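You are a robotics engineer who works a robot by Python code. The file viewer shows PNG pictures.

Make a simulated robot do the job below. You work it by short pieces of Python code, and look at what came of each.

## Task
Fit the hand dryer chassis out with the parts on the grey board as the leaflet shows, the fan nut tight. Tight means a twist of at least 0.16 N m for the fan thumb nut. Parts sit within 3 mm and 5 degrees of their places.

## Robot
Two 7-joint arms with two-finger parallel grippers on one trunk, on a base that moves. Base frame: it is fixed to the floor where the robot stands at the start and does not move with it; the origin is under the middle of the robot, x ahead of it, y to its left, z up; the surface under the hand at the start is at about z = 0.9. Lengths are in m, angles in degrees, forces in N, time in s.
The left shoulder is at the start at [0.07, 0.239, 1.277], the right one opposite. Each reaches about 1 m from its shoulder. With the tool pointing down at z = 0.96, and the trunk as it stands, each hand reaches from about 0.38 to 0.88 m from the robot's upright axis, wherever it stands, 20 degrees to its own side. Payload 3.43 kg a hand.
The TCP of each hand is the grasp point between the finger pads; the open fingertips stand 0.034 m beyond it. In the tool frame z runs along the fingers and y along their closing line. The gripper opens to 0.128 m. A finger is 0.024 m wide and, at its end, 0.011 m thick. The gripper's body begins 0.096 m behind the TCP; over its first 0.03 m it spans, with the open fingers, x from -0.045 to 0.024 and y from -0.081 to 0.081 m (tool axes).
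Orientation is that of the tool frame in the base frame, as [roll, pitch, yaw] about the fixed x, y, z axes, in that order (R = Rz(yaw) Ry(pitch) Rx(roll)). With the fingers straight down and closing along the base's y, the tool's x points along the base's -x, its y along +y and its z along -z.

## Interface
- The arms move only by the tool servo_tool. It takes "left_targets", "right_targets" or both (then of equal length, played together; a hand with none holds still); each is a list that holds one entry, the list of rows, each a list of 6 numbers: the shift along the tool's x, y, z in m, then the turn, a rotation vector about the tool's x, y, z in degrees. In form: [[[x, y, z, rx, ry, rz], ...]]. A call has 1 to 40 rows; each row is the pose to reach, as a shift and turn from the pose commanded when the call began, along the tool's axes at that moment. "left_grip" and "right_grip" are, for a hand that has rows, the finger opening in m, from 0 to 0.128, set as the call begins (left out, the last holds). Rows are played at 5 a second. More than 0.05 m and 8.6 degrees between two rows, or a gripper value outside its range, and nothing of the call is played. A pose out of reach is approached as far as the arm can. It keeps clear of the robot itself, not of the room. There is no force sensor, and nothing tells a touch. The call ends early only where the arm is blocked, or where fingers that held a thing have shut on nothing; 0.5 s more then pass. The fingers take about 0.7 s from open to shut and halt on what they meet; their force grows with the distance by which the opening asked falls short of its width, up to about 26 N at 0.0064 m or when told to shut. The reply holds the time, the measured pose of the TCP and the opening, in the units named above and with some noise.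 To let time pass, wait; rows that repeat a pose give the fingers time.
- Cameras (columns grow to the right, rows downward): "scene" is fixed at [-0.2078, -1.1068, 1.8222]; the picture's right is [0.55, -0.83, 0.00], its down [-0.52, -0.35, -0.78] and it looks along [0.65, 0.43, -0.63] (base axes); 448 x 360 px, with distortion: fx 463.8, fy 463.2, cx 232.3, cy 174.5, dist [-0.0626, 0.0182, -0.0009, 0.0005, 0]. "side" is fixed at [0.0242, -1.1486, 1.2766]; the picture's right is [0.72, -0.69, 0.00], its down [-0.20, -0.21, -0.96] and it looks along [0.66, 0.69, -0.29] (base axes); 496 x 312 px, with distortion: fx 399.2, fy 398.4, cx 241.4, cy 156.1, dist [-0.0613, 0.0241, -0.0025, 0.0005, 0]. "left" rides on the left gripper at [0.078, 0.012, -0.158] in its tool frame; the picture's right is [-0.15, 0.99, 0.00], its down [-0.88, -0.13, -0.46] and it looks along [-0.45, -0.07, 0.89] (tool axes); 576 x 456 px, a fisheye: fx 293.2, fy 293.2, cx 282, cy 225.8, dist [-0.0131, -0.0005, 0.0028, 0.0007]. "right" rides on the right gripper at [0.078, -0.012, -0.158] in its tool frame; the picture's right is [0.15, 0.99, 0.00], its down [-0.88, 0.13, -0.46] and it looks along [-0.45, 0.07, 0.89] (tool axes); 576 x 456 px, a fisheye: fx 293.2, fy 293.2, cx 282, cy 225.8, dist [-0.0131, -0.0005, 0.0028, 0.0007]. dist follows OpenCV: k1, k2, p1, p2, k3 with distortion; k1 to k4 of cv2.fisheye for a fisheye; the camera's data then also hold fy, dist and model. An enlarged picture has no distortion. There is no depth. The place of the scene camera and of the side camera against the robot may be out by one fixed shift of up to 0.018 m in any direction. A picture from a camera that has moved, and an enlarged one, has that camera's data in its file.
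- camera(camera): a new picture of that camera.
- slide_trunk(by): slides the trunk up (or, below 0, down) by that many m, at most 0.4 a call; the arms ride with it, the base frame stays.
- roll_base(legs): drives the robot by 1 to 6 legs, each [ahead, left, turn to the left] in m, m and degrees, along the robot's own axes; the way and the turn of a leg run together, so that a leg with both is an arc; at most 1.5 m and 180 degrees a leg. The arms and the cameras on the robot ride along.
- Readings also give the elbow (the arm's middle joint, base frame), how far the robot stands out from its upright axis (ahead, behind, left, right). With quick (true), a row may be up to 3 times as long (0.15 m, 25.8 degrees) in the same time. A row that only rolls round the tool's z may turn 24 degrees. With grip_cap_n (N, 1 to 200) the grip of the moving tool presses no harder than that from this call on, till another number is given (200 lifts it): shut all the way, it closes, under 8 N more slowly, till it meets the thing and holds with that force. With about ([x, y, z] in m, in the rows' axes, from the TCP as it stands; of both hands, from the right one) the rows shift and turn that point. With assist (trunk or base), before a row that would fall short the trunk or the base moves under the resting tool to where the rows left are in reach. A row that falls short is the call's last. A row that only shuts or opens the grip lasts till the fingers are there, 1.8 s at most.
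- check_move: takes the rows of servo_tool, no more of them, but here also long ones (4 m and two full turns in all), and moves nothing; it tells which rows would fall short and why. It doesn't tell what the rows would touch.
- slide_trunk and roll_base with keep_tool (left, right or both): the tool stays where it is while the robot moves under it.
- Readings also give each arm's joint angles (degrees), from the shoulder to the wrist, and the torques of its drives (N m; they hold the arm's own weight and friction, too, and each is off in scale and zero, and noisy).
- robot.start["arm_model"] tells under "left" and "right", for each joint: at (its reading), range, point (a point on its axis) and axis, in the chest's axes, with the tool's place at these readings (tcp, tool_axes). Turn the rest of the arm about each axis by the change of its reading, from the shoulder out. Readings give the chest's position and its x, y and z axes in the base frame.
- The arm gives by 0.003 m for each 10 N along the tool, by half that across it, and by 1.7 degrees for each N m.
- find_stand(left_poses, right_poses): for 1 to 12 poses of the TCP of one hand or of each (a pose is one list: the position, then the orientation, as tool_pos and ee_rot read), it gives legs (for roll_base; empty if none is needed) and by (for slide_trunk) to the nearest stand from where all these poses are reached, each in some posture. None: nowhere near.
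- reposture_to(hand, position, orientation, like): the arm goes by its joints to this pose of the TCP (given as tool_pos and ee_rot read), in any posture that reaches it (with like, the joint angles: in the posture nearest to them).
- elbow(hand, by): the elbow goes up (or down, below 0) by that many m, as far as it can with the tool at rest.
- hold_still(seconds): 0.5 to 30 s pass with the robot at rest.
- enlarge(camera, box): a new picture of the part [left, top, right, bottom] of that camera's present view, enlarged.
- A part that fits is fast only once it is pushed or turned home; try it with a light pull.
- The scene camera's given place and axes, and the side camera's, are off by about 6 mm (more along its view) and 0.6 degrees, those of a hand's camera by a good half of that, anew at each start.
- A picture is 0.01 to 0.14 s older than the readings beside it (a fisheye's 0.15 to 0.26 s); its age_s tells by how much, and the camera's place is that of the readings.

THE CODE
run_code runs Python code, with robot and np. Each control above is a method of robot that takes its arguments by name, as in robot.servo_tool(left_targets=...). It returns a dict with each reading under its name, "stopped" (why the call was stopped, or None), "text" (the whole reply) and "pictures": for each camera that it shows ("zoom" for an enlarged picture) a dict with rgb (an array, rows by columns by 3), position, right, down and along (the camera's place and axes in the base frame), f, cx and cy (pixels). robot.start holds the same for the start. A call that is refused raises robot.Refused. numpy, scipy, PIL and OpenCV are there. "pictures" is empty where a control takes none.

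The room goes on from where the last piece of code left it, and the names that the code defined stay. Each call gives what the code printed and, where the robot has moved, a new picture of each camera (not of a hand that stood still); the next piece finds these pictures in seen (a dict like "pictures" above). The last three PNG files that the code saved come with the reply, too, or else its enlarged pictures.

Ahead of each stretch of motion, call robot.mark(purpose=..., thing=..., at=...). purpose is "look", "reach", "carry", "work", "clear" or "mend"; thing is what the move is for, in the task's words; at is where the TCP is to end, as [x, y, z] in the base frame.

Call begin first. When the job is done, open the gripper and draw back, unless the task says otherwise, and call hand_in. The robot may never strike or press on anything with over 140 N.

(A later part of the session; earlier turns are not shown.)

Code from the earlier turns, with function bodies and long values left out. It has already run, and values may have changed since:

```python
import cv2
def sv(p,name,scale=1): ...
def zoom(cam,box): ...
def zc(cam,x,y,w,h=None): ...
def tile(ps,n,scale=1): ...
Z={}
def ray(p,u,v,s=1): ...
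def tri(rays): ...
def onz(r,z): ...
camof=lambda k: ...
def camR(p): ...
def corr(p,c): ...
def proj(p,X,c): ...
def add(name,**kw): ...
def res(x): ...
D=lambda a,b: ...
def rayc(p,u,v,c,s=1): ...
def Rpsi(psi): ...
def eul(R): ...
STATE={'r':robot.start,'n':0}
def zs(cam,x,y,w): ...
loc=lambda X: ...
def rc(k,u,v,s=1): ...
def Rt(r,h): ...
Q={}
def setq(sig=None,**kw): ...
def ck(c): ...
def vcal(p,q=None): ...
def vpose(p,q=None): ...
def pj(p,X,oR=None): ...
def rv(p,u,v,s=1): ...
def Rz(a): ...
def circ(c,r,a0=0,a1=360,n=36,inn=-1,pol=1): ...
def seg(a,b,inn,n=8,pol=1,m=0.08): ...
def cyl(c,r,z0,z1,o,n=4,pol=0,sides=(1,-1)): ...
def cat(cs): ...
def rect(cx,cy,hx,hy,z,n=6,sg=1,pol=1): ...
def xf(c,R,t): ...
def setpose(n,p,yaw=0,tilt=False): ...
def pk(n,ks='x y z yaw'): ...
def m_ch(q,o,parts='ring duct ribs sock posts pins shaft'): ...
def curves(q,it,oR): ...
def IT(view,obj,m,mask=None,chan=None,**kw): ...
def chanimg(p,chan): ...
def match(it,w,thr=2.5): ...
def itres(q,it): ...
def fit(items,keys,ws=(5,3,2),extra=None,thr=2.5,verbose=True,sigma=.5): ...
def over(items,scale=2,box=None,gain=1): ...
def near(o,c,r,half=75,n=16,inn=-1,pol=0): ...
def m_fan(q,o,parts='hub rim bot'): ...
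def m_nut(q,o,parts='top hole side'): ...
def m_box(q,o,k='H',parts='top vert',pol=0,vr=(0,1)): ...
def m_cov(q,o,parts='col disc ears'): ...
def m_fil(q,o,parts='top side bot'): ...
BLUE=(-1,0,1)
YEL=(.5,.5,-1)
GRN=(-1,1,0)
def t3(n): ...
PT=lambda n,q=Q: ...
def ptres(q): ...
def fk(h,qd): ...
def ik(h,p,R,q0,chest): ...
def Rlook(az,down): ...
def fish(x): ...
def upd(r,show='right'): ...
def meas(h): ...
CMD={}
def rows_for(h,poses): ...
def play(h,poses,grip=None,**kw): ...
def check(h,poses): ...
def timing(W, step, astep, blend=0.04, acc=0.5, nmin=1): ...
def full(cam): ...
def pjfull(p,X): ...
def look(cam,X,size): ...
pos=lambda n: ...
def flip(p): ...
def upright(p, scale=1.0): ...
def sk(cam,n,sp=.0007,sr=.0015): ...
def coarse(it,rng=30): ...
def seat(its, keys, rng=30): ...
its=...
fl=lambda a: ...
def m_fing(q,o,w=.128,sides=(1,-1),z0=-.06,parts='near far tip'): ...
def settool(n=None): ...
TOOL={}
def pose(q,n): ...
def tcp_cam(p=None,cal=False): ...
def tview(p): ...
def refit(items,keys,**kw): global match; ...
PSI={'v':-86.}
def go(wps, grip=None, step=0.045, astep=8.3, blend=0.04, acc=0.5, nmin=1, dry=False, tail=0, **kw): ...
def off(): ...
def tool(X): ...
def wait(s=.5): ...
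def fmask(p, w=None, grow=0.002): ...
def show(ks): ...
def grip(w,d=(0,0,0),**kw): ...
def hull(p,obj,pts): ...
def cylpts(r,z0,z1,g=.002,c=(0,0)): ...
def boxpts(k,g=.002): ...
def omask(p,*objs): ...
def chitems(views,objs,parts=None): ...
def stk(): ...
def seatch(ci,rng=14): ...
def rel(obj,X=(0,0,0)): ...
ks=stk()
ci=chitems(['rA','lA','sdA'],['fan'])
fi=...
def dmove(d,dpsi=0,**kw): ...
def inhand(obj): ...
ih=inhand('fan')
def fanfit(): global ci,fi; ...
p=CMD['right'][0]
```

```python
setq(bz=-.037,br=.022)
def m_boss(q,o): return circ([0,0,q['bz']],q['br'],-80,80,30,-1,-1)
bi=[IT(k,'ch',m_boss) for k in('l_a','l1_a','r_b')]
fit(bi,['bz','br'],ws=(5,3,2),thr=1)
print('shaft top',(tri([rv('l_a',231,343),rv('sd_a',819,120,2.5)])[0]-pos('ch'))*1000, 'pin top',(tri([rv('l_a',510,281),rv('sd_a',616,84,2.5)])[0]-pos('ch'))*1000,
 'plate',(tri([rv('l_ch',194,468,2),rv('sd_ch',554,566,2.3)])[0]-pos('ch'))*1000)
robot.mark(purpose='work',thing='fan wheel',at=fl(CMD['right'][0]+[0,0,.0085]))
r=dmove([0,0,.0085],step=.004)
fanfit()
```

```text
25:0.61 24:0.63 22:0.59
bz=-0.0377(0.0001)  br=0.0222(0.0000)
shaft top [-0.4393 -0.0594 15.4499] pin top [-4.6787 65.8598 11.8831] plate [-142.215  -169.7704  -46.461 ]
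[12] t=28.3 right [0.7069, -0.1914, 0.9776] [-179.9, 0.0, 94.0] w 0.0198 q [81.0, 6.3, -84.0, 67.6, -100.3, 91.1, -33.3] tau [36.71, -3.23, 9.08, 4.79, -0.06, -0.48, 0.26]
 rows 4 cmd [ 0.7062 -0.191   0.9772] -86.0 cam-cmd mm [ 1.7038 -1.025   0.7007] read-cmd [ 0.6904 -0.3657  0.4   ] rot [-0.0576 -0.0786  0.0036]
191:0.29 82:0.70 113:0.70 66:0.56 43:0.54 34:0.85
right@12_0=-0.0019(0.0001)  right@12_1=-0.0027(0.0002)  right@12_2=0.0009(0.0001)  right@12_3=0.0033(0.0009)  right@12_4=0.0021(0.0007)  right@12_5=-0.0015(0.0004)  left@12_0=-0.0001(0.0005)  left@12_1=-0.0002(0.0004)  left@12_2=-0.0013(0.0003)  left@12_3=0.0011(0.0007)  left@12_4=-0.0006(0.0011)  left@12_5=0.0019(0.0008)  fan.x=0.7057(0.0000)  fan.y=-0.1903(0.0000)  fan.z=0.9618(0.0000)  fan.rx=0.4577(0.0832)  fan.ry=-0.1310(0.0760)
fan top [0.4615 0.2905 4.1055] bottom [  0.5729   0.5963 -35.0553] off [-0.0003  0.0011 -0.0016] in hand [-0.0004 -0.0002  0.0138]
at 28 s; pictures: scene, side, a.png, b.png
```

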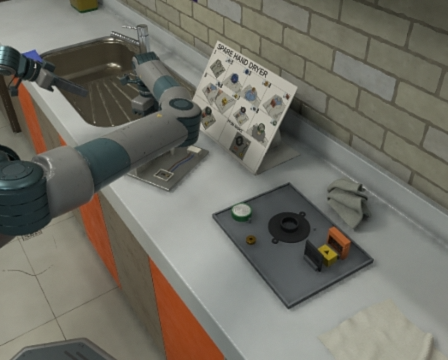

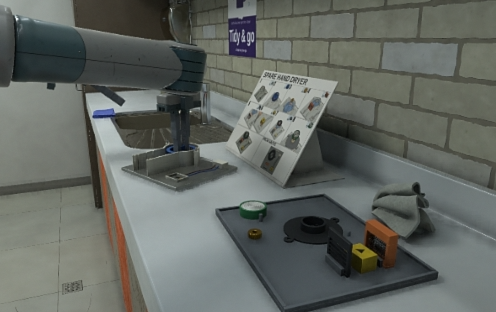

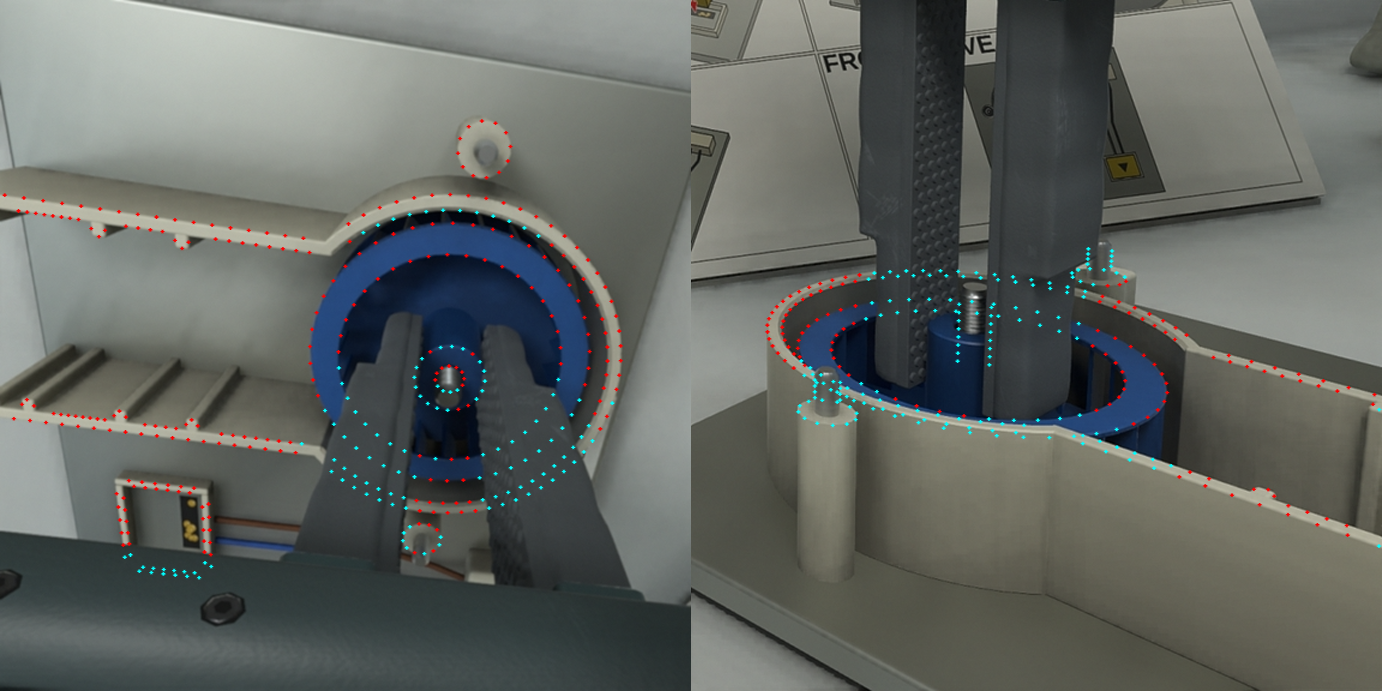

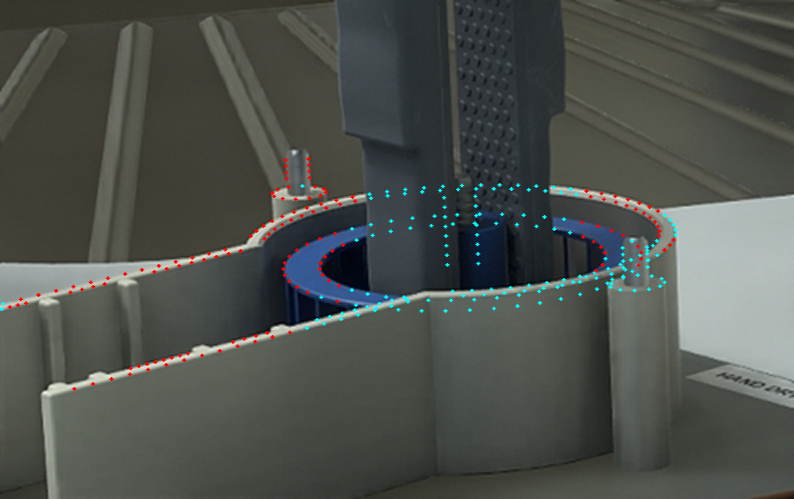

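```python
robot.mark(purpose='work',thing='fan wheel',at=fl(CMD['right'][0]+[0,0,-.002]))
r=dmove([0,0,-.0128],step=.005)
fanfit()
```

```text
[13] t=29.2 right [0.7074, -0.1917, 0.9752] [180.0, 0.0, 94.0] w 0.0198 q [80.7, 6.2, -84.1, 67.2, -100.6, 90.7, -33.6] tau [21.57, -3.33, 4.24, 3.92, 0.14, -0.7, 0.27]
 rows 4 cmd [ 0.7062 -0.191   0.9644] -86.0 cam-cmd mm [ 1.6522 -0.9101 10.7943] read-cmd [ 1.1904 -0.6657 10.8   ] rot [-0.0193 -0.2265  0.0341]
195:0.29 77:0.71 115:0.70 65:0.46 40:0.54 29:0.58
right@13_0=-0.0016(0.0001)  right@13_1=-0.0020(0.0002)  right@13_2=-0.0007(0.0001)  right@13_3=0.0021(0.0008)  right@13_4=0.0002(0.0007)  right@13_5=-0.0013(0.0004)  left@13_0=0.0006(0.0005)  left@13_1=0.0010(0.0004)  left@13_2=-0.0014(0.0003)  left@13_3=0.0016(0.0007)  left@13_4=-0.0006(0.0012)  left@13_5=-0.0002(0.0008)  fan.x=0.7058(0.0000)  fan.y=-0.1905(0.0000)  fan.z=0.9600(0.0000)  fan.rx=0.1240(0.0865)  fan.ry=-0.1150(0.0717)
fan top [0.4646 0.125  2.3258] bottom [  0.549    0.204  -36.8362] off [-0.0005  0.0011  0.0104] in hand [-0.0006 -0.0001  0.0148]
at 29 s; pictures: scene, side, a.png, b.png
```

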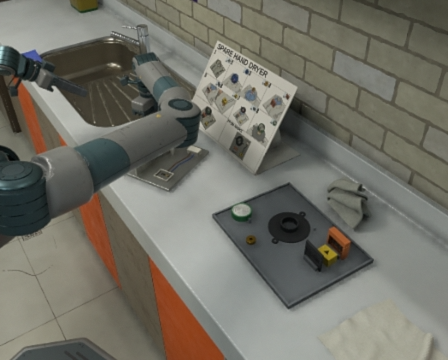

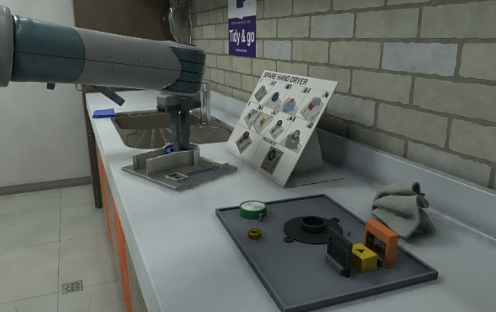

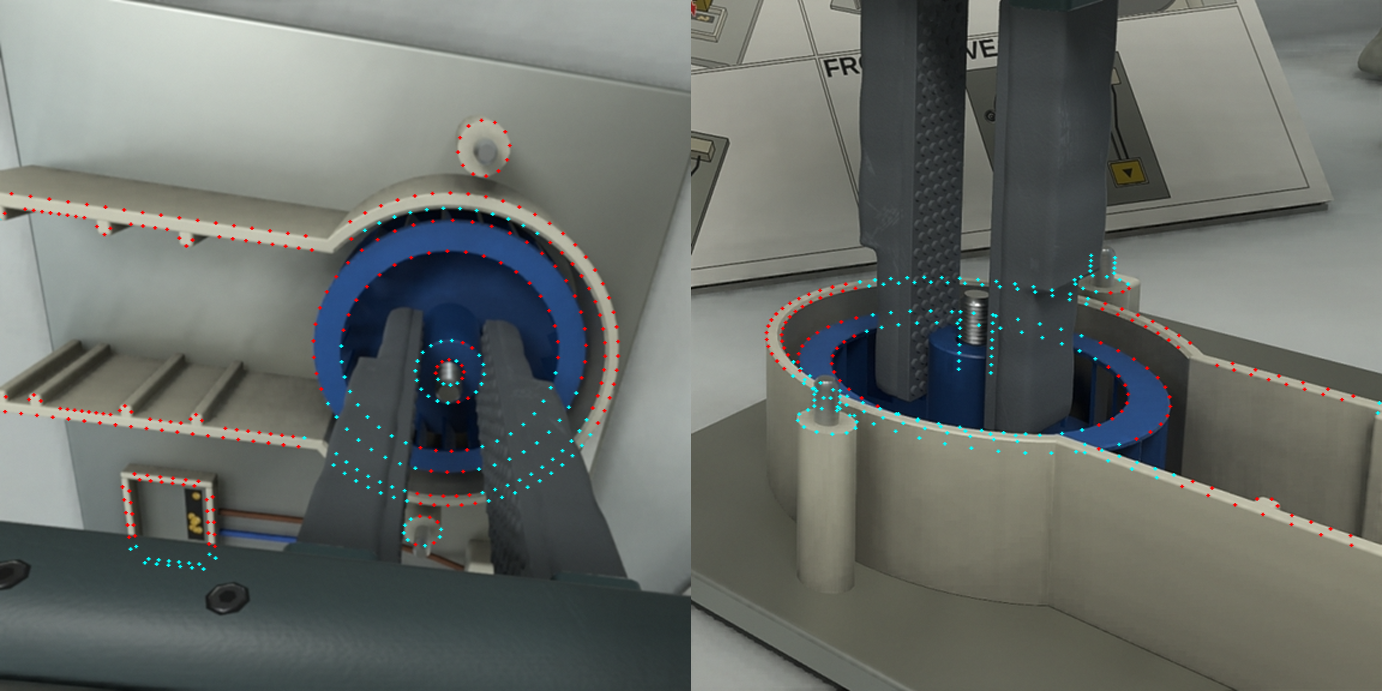

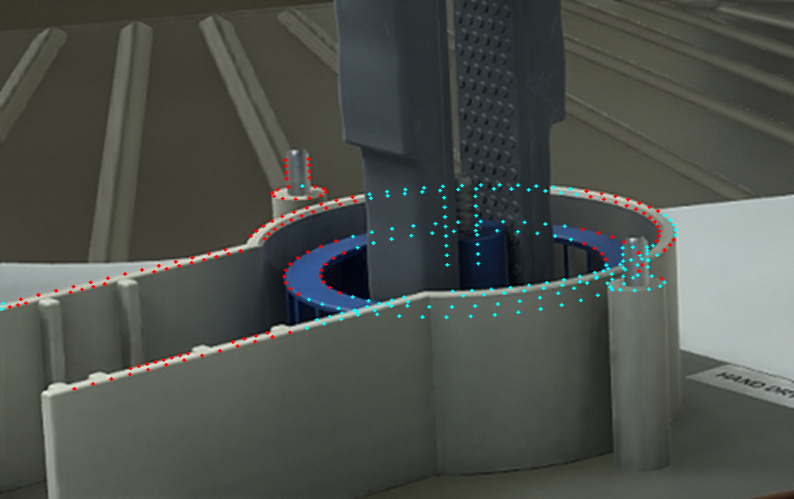

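```python
robot.mark(purpose='clear',thing='fan wheel',at=fl(CMD['right'][0]+[0,0,.0105]))
r=dmove([0,0,.0105],step=.01)
r=grip(.036)
nu=pos('nut');p=CMD['right'][0]
robot.mark(purpose='reach',thing='fan thumb nut',at=fl(nu+[0,0,.0245]))
r=go([[p[0],p[1],1.04,-86],[nu[0],nu[1],1.03,-20],[nu[0],nu[1],nu[2]+.041,-20]],acc=.3,blend=.03);wait()
def partfit(obj,m,chan,size,cams=('right','side','scene'),keys='x y',kws={},rng=25,others=()):
    global its
    its=[]
    for cam in cams:
        p=look(cam,pos(obj)-[0,0,.008],size);its.append(IT(p,obj,m,chan=chan,mask=fmask(p),**kws.get(cam,kws.get('all',{}))))
    return its
its=partfit('nut',m_nut,YEL,.06,cams=('right','side'),kws={'right':dict(parts='top hole'),'side':dict(parts='top hole side bot')})
sv(tile([over(i,1.3) for i in its],2),'a.png')
```

```text
[14] t=30.0 right [0.7074, -0.1916, 0.9752] [180.0, 0.1, 94.0] w 0.0198 q [80.9, 6.3, -84.1, 67.7, -100.5, 90.8, -33.2] tau [33.09, -3.36, 8.16, 5.47, 0.39, -0.44, 0.28]
 rows 3 cmd [ 0.7062 -0.191   0.9749] -86.0 cam-cmd mm [ 1.687  -0.8875  0.3359] read-cmd [ 1.1904 -0.5657  0.3   ] rot [-0.0458 -0.246   0.0199]
[15] t=30.7 right [0.7059, -0.1903, 0.9739] [180.0, 0.1, 94.0] w 0.0358 q [80.8, 6.4, -84.2, 68.0, -100.5, 90.8, -32.9] tau [35.52, -2.42, 8.73, 5.45, 0.16, -0.12, 0.27]
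 rows 1 cmd [ 0.7062 -0.191   0.9749] -86.0 cam-cmd mm [-0.7585 -1.7778 -1.3475] read-cmd [-0.3096  0.7343 -1.    ] rot [-0.0811 -0.1454  0.0436]
[16] t=35.5 right [0.5209, -0.6767, 0.9599] [180.0, 0.1, 160.0] w 0.0358 q [72.1, 73.1, -81.5, 111.1, -98.1, 83.6, -122.0] tau [18.33, 3.56, 9.39, 4.82, 0.09, -0.04, 0.33]
 rows 17 cmd [ 0.5223 -0.6759  0.9613] -20.0 cam-cmd mm [-0.3907 -1.3334 -0.3667] read-cmd [-1.4225 -0.8342 -1.4403] rot [-0.0007 -0.1288 -0.0168]
[17] t=36.0 right [0.5208, -0.6766, 0.9599] [180.0, 0.0, 160.0] w 0.0358 q [72.1, 73.1, -81.5, 111.1, -98.1, 83.7, -122.0] tau [18.56, 3.84, 9.13, 4.38, 0.12, -0.13, 0.23]
 cam-cmd mm [-0.4171 -1.3082 -0.3821] read-cmd [-1.5225 -0.7342 -1.4403] rot [ 0.0056 -0.1186 -0.0112]
at 36 s; pictures: scene, right, side, a.png
```

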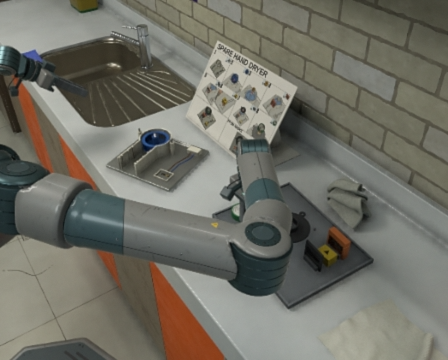

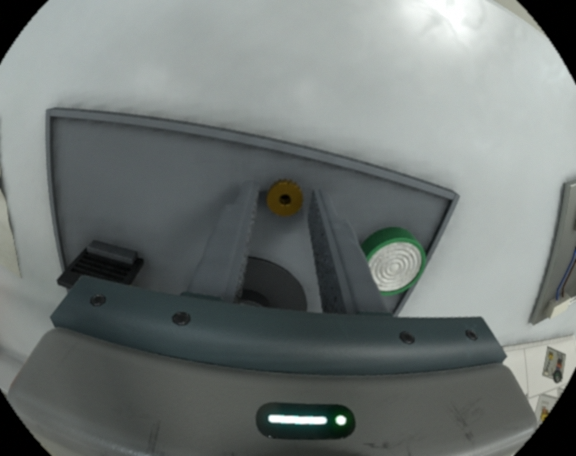

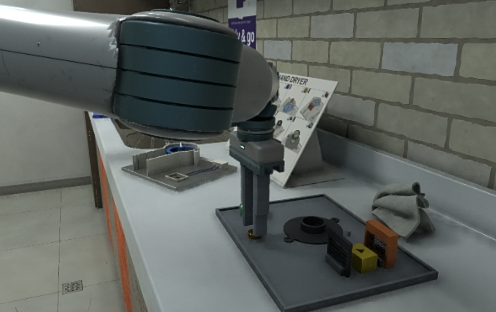

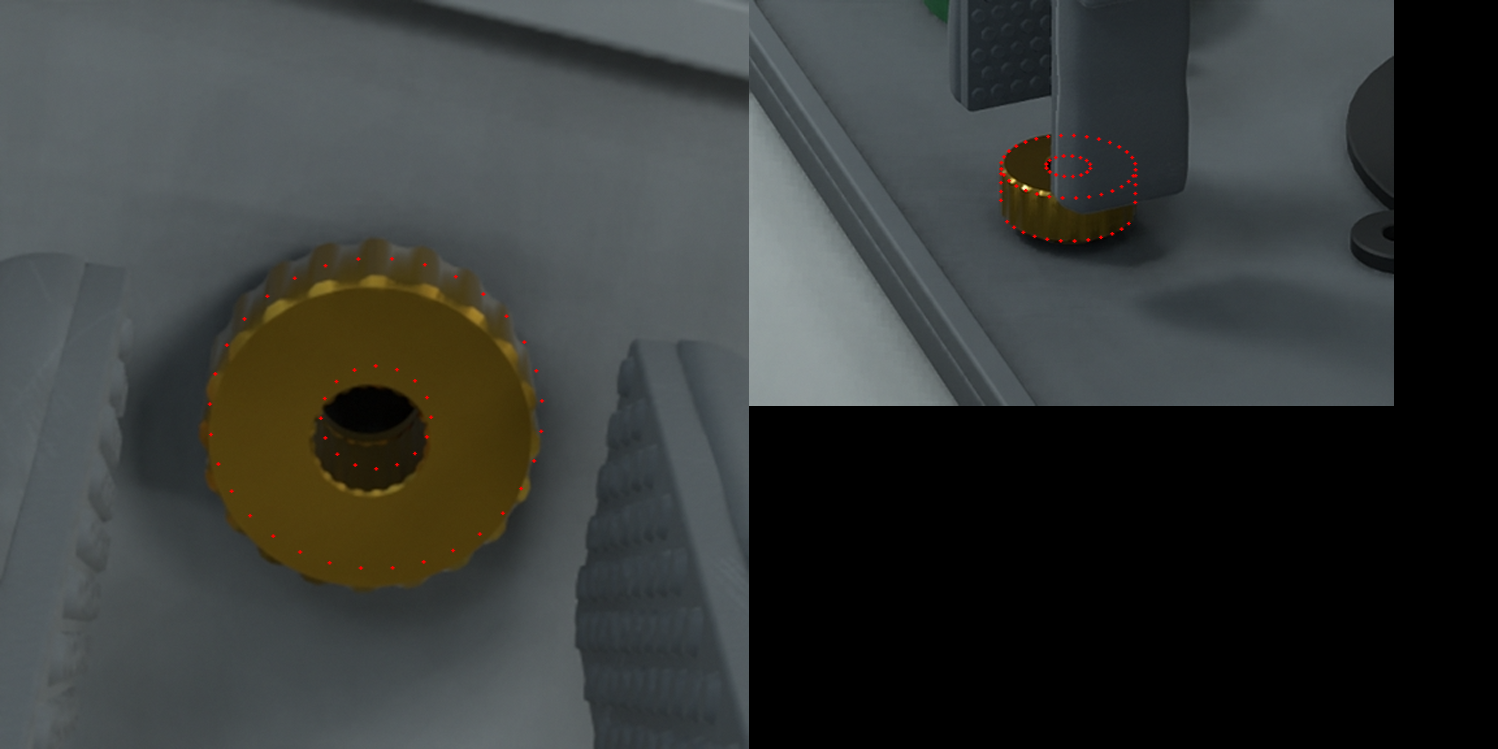

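```python
n=STATE['n'];Q['nhr']=.0046;Q['nr']=.0127
a=look('right',pos('fil'),.08);b=look('right',pos('gri')-[0,0,.02],.08)
io=[its[0],IT(a,'fil',m_fil,chan=GRN,mask=fmask(a),parts='top bot'),IT(b,'gri',m_box,k='G',parts='vert')]
ks=sk('right',n,.001,.002)
seat(io[:2],ks,25);fit(io,ks+['nr','nhr'],ws=(5,3,2),thr=1.)
print('off',off(),'nut in tool',inhand('nut'),'tcp-nut',tcp_cam(cal=True)[0]-pos('nut'))
TOOL['Tn']=tcp_cam(cal=True)[::-1]
sf=IT(its[1]['p'],'Tn',m_fing,w=.036,sides=(1,),z0=.01)
c=pos('ch');Z['lB']=look('left',c,.15);Z['sdB']=look('side',c+[-.02,0,0],.2);Z['scB']=look('scene',c+[-.02,0,0],.2)
cb=chitems(['lB','sdB','scB'],[]);seatch(cb)
for i in cb:i['mask']=None
fb=[IT(k,'fan',m_fan,chan=BLUE,parts='hub rim') for k in('lB','sdB','scB')]
fit(cb+fb,sk('left',n)+pk('fan','x y z'),ws=(2,1.5));print(rel('fan')*1000)
sv(tile([over(i,1) for i in io],3),'a.png');sv(over(sf,2,gain=1.5),'b.png');sv(tile([flip(over([cb[0],fb[0]],1.2)),over([cb[2],fb[2]],1.7)],2),'c.png')
```

```text
33:0.78 52:0.42 18:0.46
right@17_0=-0.0002(0.0002)  right@17_1=-0.0011(0.0002)  right@17_2=0.0003(0.0001)  right@17_3=0.0023(0.0011)  right@17_4=0.0034(0.0007)  right@17_5=-0.0001(0.0003)  nr=0.0128(0.0000)  nhr=0.0044(0.0000)
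off [-0.0016 -0.0007 -0.0013] nut in tool [-0.0013  0.0011  0.0397] tcp-nut [-0.0016 -0.0007  0.0397]
171:0.69 210:0.80 228:0.47 88:0.63 72:0.72 100:0.48
left@17_0=0.0008(0.0002)  left@17_1=0.0008(0.0002)  left@17_2=-0.0013(0.0003)  left@17_3=0.0006(0.0005)  left@17_4=0.0006(0.0006)  left@17_5=0.0012(0.0005)  fan.x=0.7055(0.0000)  fan.y=-0.1903(0.0000)  fan.z=0.9601(0.0000)
[0.2653 0.3533 2.3745]
at 36 s; pictures: a.png, b.png, c.png
```

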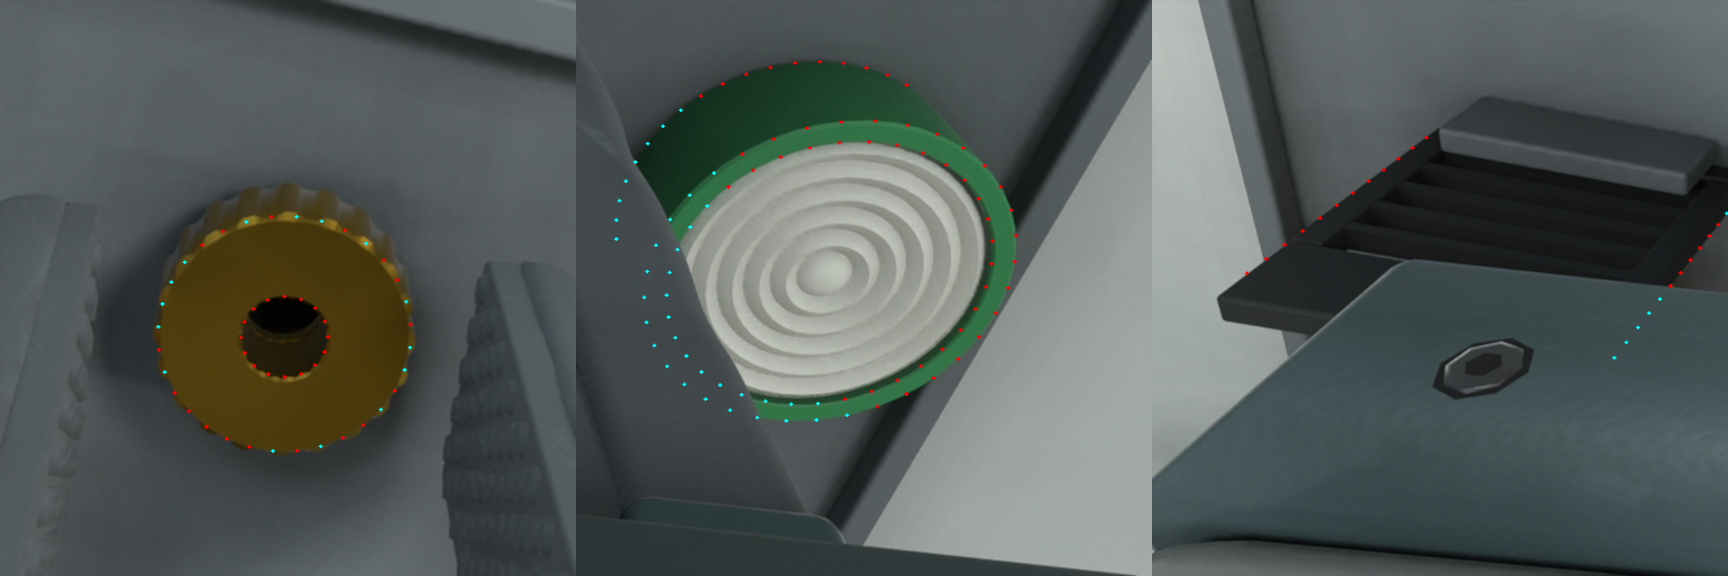

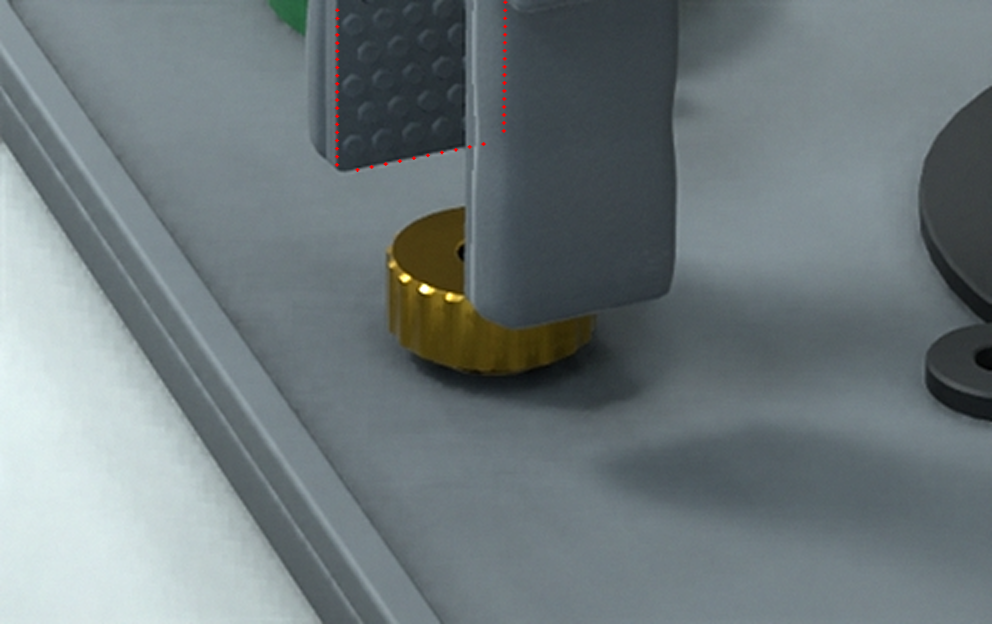

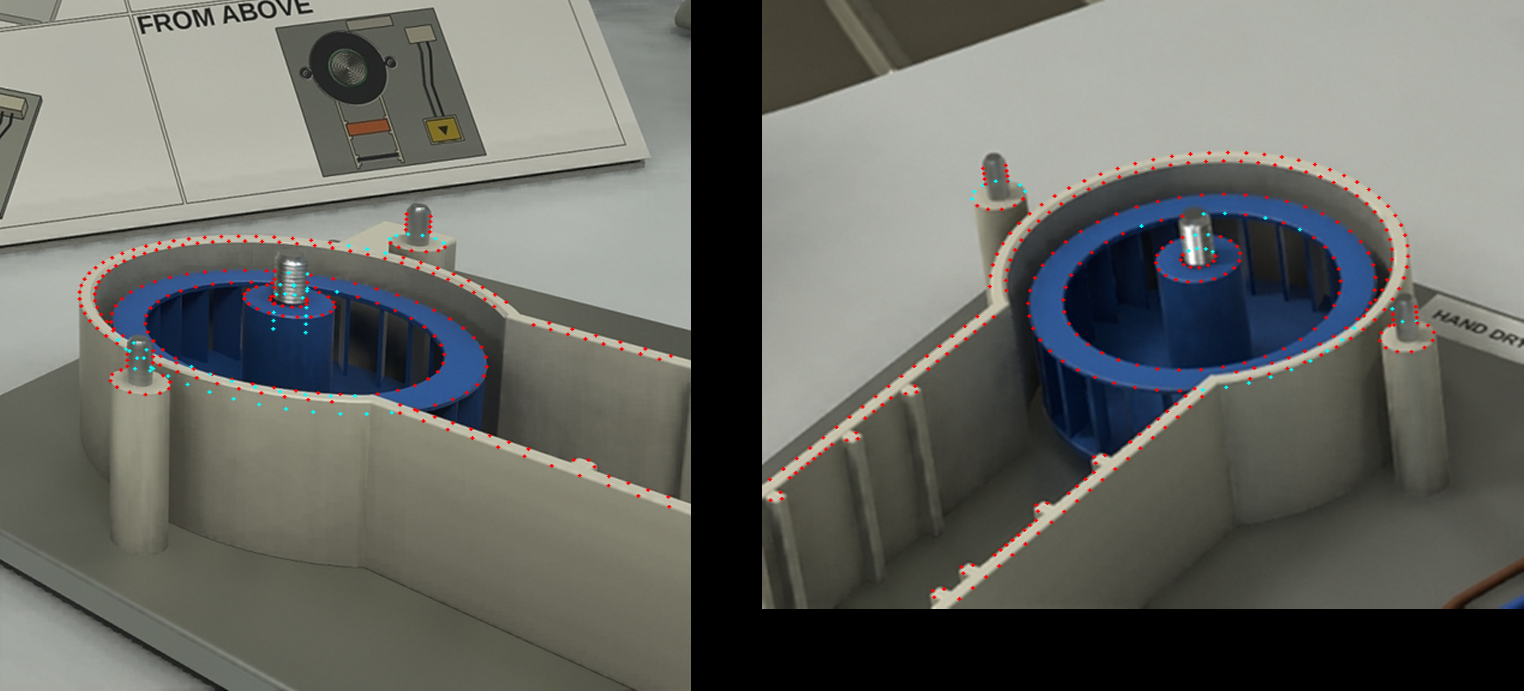

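```python
r=dmove([.0016,.0007,-.0150],step=.005,acc=.34)
def nutcam():
    global io
    ks=sk('right',STATE['n'],.001,.002)
    p=look('right',pos('nut'),.06);a=look('right',pos('fil'),.08)
    io=[IT(p,'nut',m_nut,chan=YEL,mask=fmask(p),parts='top hole'),IT(a,'fil',m_fil,chan=GRN,mask=fmask(a),parts='top bot')]
    seat(io,ks,30);fit(io,ks,ws=(5,3,2),thr=1.)
    print('off',off(),'nut in tool',inhand('nut'),'tcp-nut',tcp_cam(cal=True)[0]-pos('nut'));sv(tile([over(i,1) for i in io],2),'a.png')
nutcam()
```

```text
[18] t=37.6 right [0.5248, -0.6744, 0.9469] [180.0, 0.1, 160.0] w 0.0358 q [70.9, 72.3, -81.9, 110.2, -99.1, 82.3, -122.0] tau [18.28, 3.74, 8.98, 4.33, 0.06, -0.17, 0.29]
 rows 5 cmd [ 0.5239 -0.6752  0.9463] -20.0 cam-cmd mm [ 0.674  -1.5223  0.7072] read-cmd [0.8775 0.7658 0.5597] rot [ 0.0738 -0.0503 -0.0871]
37:0.83 52:0.35
right@18_0=0.0010(0.0002)  right@18_1=-0.0003(0.0002)  right@18_2=-0.0011(0.0002)  right@18_3=0.0030(0.0011)  right@18_4=-0.0002(0.0012)  right@18_5=-0.0014(0.0003)
off [-0.0004 -0.0003  0.0013] nut in tool [ 0.0009 -0.0008  0.0273] tcp-nut [0.0012 0.0004 0.0273]
at 38 s; pictures: scene, right, side, a.png
```

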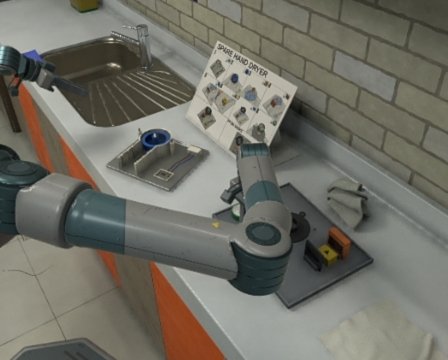

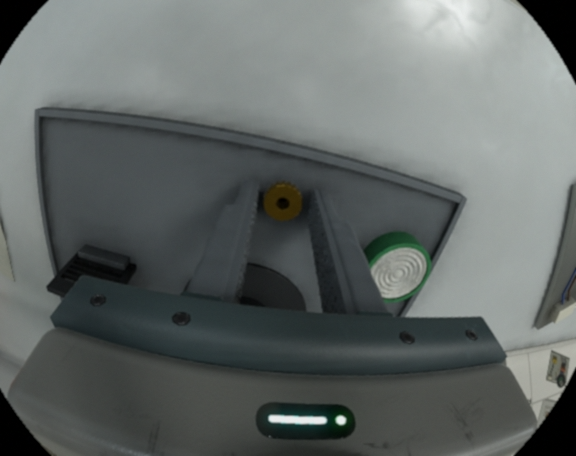

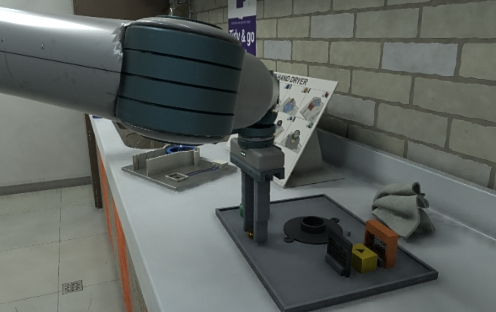

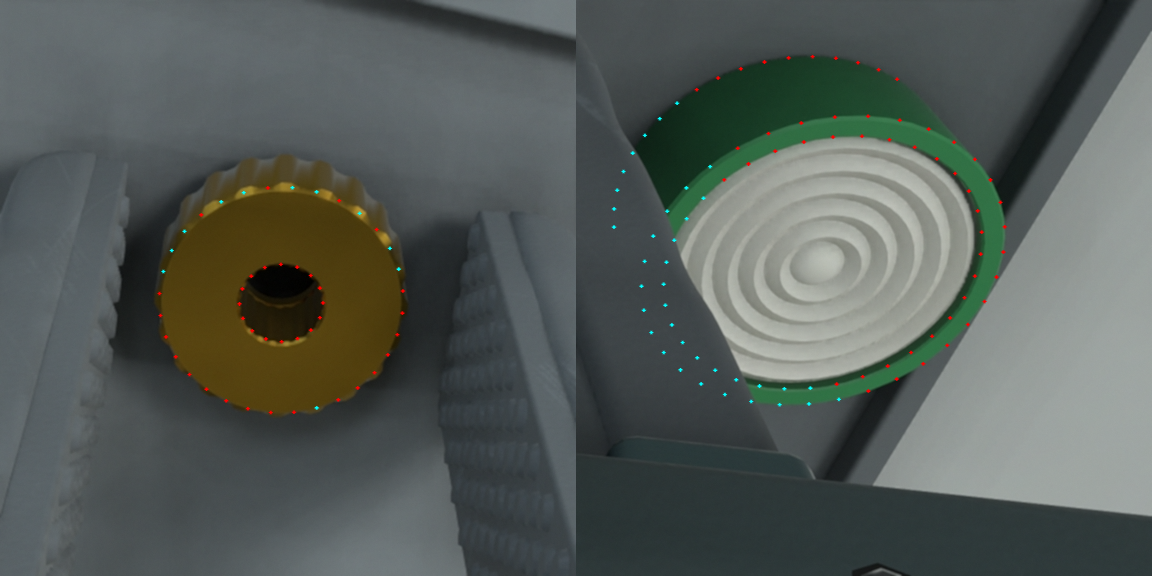

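```python
r=grip(0.,d=[-.0009,-.0002,-.0017])
def nut_in_tool():
    global it_n
    if 'nutT.x' not in Q: setpose('nutT',[0,0,-.025])
    p=tview(look('right',tool([0,0,.025]),.06));F=np.diag([1,-1,-1.])   # frame with z up: x same, y and z flipped
    for k in('position','right','down','along'): p[k]=F@p[k]
    it_n=IT(p,'nutT',m_nut,chan=YEL,parts='top hole');seat([it_n],pk('nutT','x y'),30);fit([it_n],pk('nutT','x y z'),ws=(5,3,2),thr=1.)
    return F@pos('nutT')
print(nut_in_tool());sv(over(it_n,1.3),'a.png')
```

```text
[19] t=38.3 right [0.5249, -0.6747, 0.9461] [180.0, 0.1, 160.0] w 0.0241 q [70.8, 72.4, -81.9, 110.3, -99.2, 82.2, -122.0] tau [16.91, 3.94, 8.51, 4.8, 0.16, 0.1, 0.32]
 rows 1 cmd [ 0.523  -0.6754  0.9446] -20.0 cam-cmd mm [ 0.5326 -0.9474  1.5774] read-cmd [1.8775 0.6658 1.4597] rot [ 0.0578 -0.0991  0.0015]
35:0.81
nutT.x=0.0009(0.0001)  nutT.y=0.0000(0.0000)  nutT.z=-0.0260(0.0002)
[ 0.0009 -0.      0.026 ]
at 38 s; pictures: scene, right, side, a.png
```

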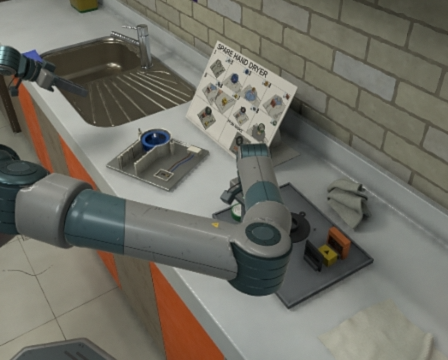

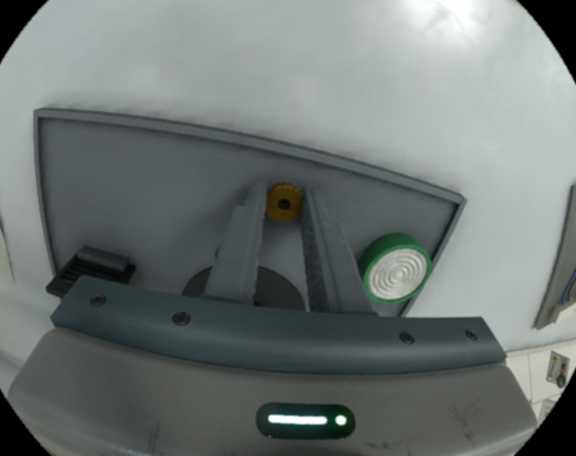

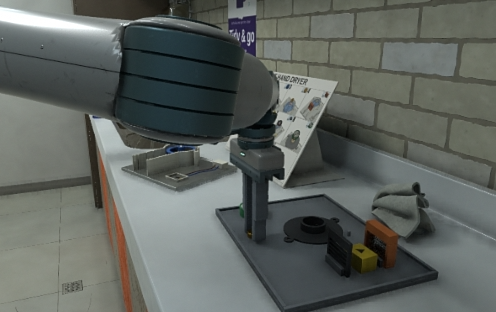

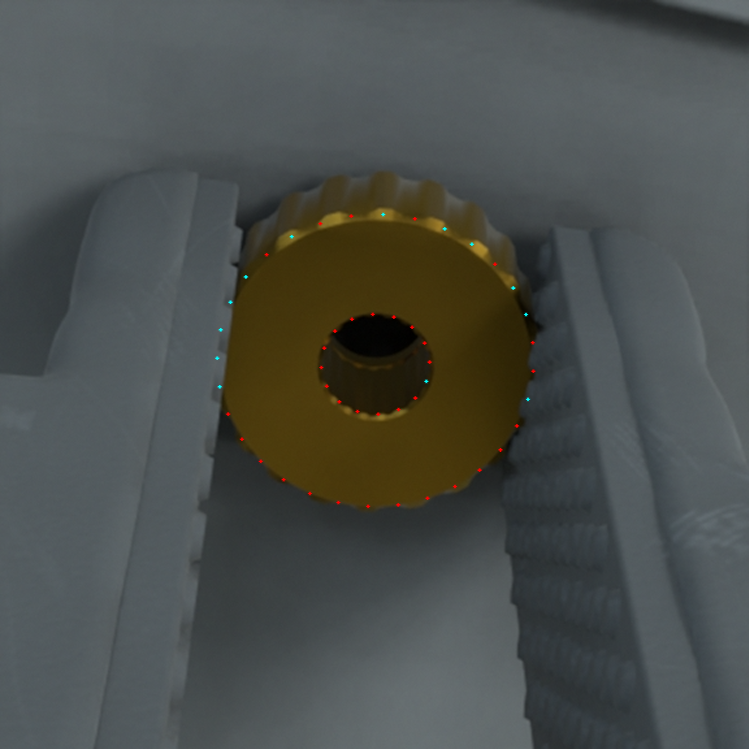

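```python
NT=np.array([.0008,0,.026]);c=pos('ch');p=CMD['right'][0]
def nut_tcp(psi,ztop,axis=None):
    a=pos('ch') if axis is None else axis
    return np.array([a[0],a[1],pos('ch')[2]+ztop])-Rpsi(psi)@NT
t=nut_tcp(42,.0154+.012+.007)
robot.mark(purpose='carry',thing='fan thumb nut',at=fl(t-[0,0,.009]))
wp=[[p[0],p[1],1.045,-20],[t[0],t[1],1.05,42],[*t,42]]
go(wp,acc=.3,dry=True)
r=go(wp,acc=.3);wait()
def nutfit(showit=True,keys='x y z'):
    global ci,ni
    setpose('nut',tool(NT),0,tilt=True);c=pos('ch')
    Z['rA']=look('right',c+[-.02,0,.0],.19);Z['lA']=look('left',c+[0,0,.01],.13);Z['sdA']=look('side',c+[-.005,0,.005],.15)
    ks=stk();ci=chitems(['rA','lA','sdA'],['nut']);seatch(ci);fit(ci,ks,ws=(3,1.5),verbose=False)
    setpose('nut',tool(NT),0,tilt=True)
    Z['rN']=look('right',pos('nut'),.055);Z['lN']=look('left',pos('nut')-[0,0,.01],.06)
    ni=[IT('rN','nut',m_nut,chan=YEL,parts='top hole',mask=fmask(Z['rN'],grow=0)),IT('lN','nut',m_nut,chan=YEL,parts='top side bot',mask=fmask(Z['lN'],grow=0)),IT('sdA','nut',m_nut,chan=YEL,parts='top side bot',mask=fmask(Z['sdA'],grow=0))]
    fit(ni,pk('nut',keys),ws=(5,3,2),thr=1.5)
    print('nut top',rel('nut')*1000,'off',off()*1000,'in hand',inhand('nut')*1000,'tcp rel',(tcp_cam(cal=True)[0]-pos('ch'))*1000)
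    if showit:
        sv(tile([over(ci[0],1.2),over(ni[0],1.2)],2),'a.png');sv(flip(over(ni[1],1.6)),'b.png');sv(over([ci[2],ni[2]],2.2),'c.png')
nutfit()
```

```text
17
every row is in reach
[20] t=42.9 right [0.7047, -0.1915, 1.0196] [-179.9, 0.1, -138.2] w 0.0241 q [84.8, 6.8, -84.0, 69.4, -97.0, 93.0, -159.7] tau [34.82, -2.04, 8.82, 4.41, 0.16, -0.11, 0.19]
 rows 17 cmd [ 0.7059 -0.1901  1.0181] 42.0 cam-cmd mm [-1.4017 -1.1745  1.0616] read-cmd [-1.2041 -1.401   1.5086] rot [-0.0103 -0.1863 -0.2922]
[21] t=43.4 right [0.7047, -0.1915, 1.0194] [-179.9, 0.0, -138.2] w 0.0241 q [84.8, 6.8, -84.0, 69.3, -97.0, 93.0, -159.7] tau [35.48, -2.45, 8.79, 4.67, 0.11, -0.14, 0.27]
 cam-cmd mm [-1.3011 -1.2151  0.9141] read-cmd [-1.2041 -1.401   1.3086] rot [-0.0197 -0.1438 -0.3093]
21:0.92 3:1.50 19:1.07
nut.x=0.7028(0.0000)  nut.y=-0.1896(0.0000)  nut.z=0.9935(0.0001)
nut top [-2.4448  1.1858 35.8537] off [-2.4245  1.1425  1.0584] in hand [ 1.0317  0.0447 25.602 ] tcp rel [-1.83    1.6778 61.4584]
at 43 s; pictures: scene, right, side, a.png, b.png, c.png
```

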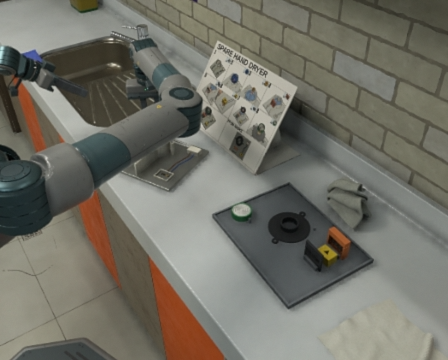

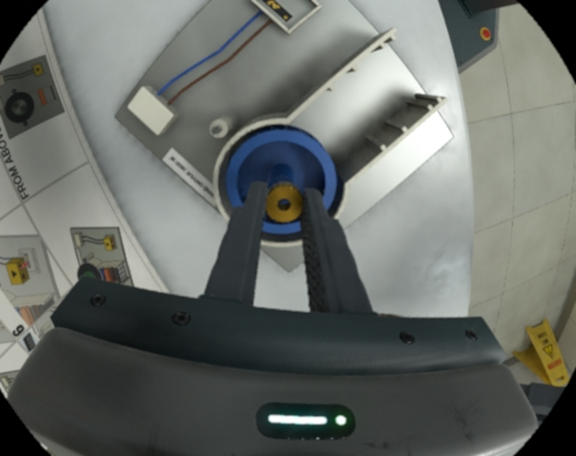

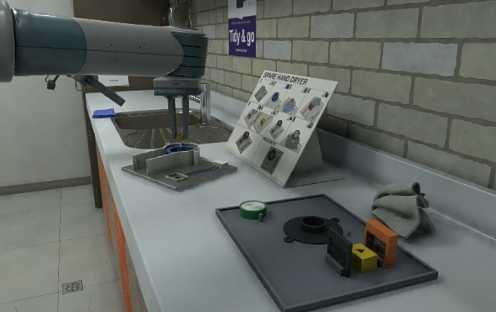

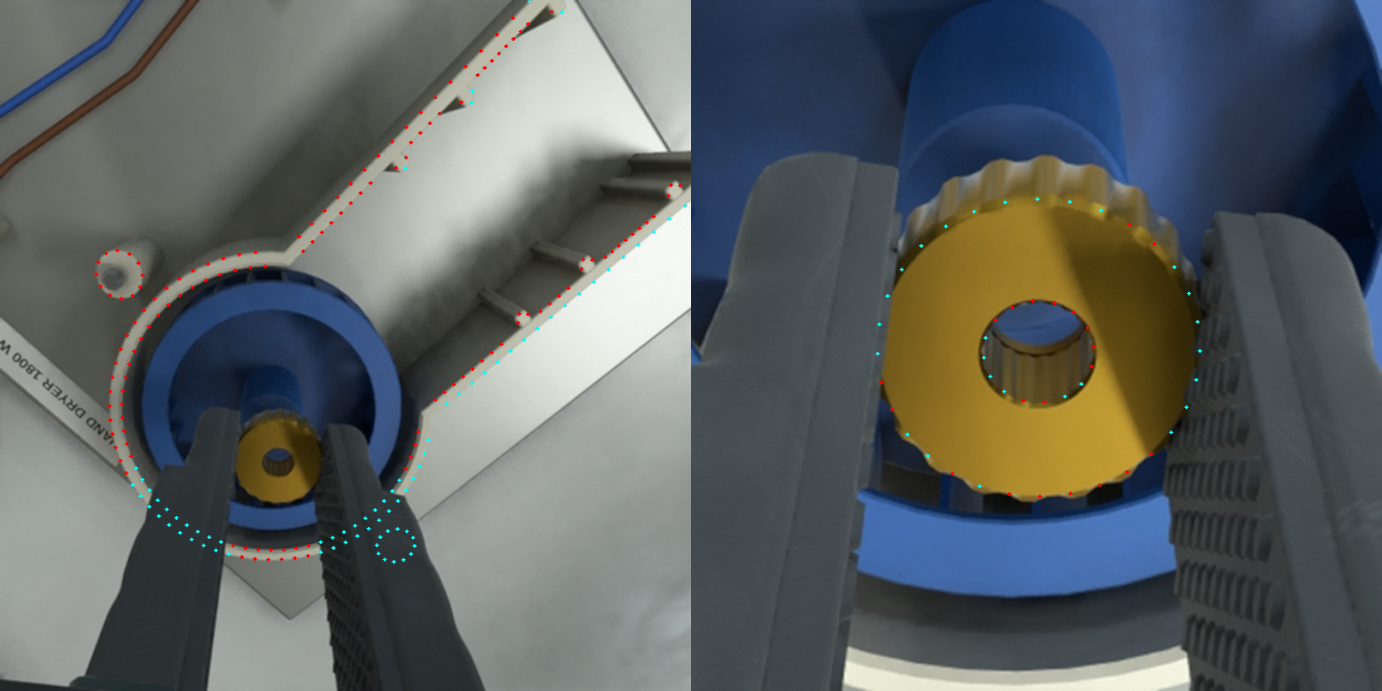

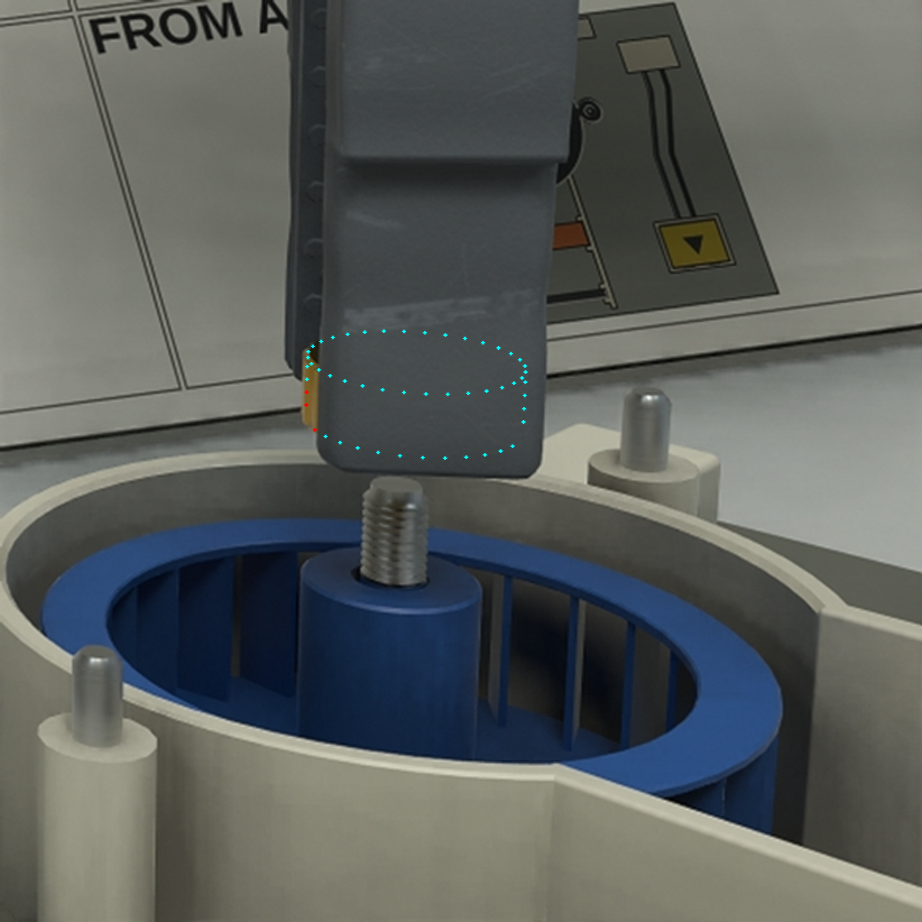

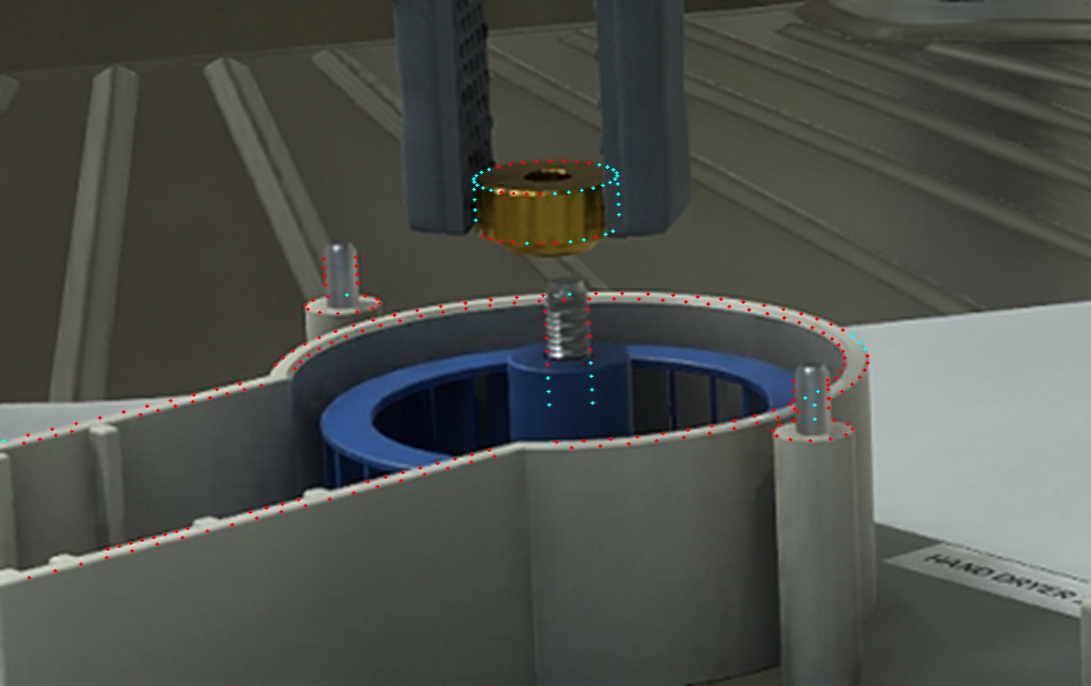

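```python
NT=np.array([.0009,0,.0257])
r=dmove([.0021,-.001,-.0062],step=.002);nutfit()
```

```text
[22] t=44.9 right [0.7081, -0.1902, 1.0124] [-179.9, 0.0, -138.2] w 0.0241 q [84.4, 6.5, -84.3, 68.2, -97.4, 92.4, -160.5] tau [34.91, -2.62, 8.57, 4.31, 0.05, -0.18, 0.2]
 rows 5 cmd [ 0.708  -0.1911  1.0119] 42.0 cam-cmd mm [ 0.7044 -0.5519  0.4739] read-cmd [0.0959 0.899  0.5086] rot [-0.0628 -0.036  -0.2168]
20:1.01 3:0.86 19:0.85
nut.x=0.7063(0.0000)  nut.y=-0.1898(0.0000)  nut.z=0.9872(0.0001)
nut top [ 1.053   0.7572 29.474 ] off [-1.0444  1.7593  1.265 ] in hand [ 0.8319  0.1481 25.9897] tcp rel [ 1.6501  1.2946 55.465 ]
at 45 s; pictures: scene, right, side, a.png, b.png, c.png
```

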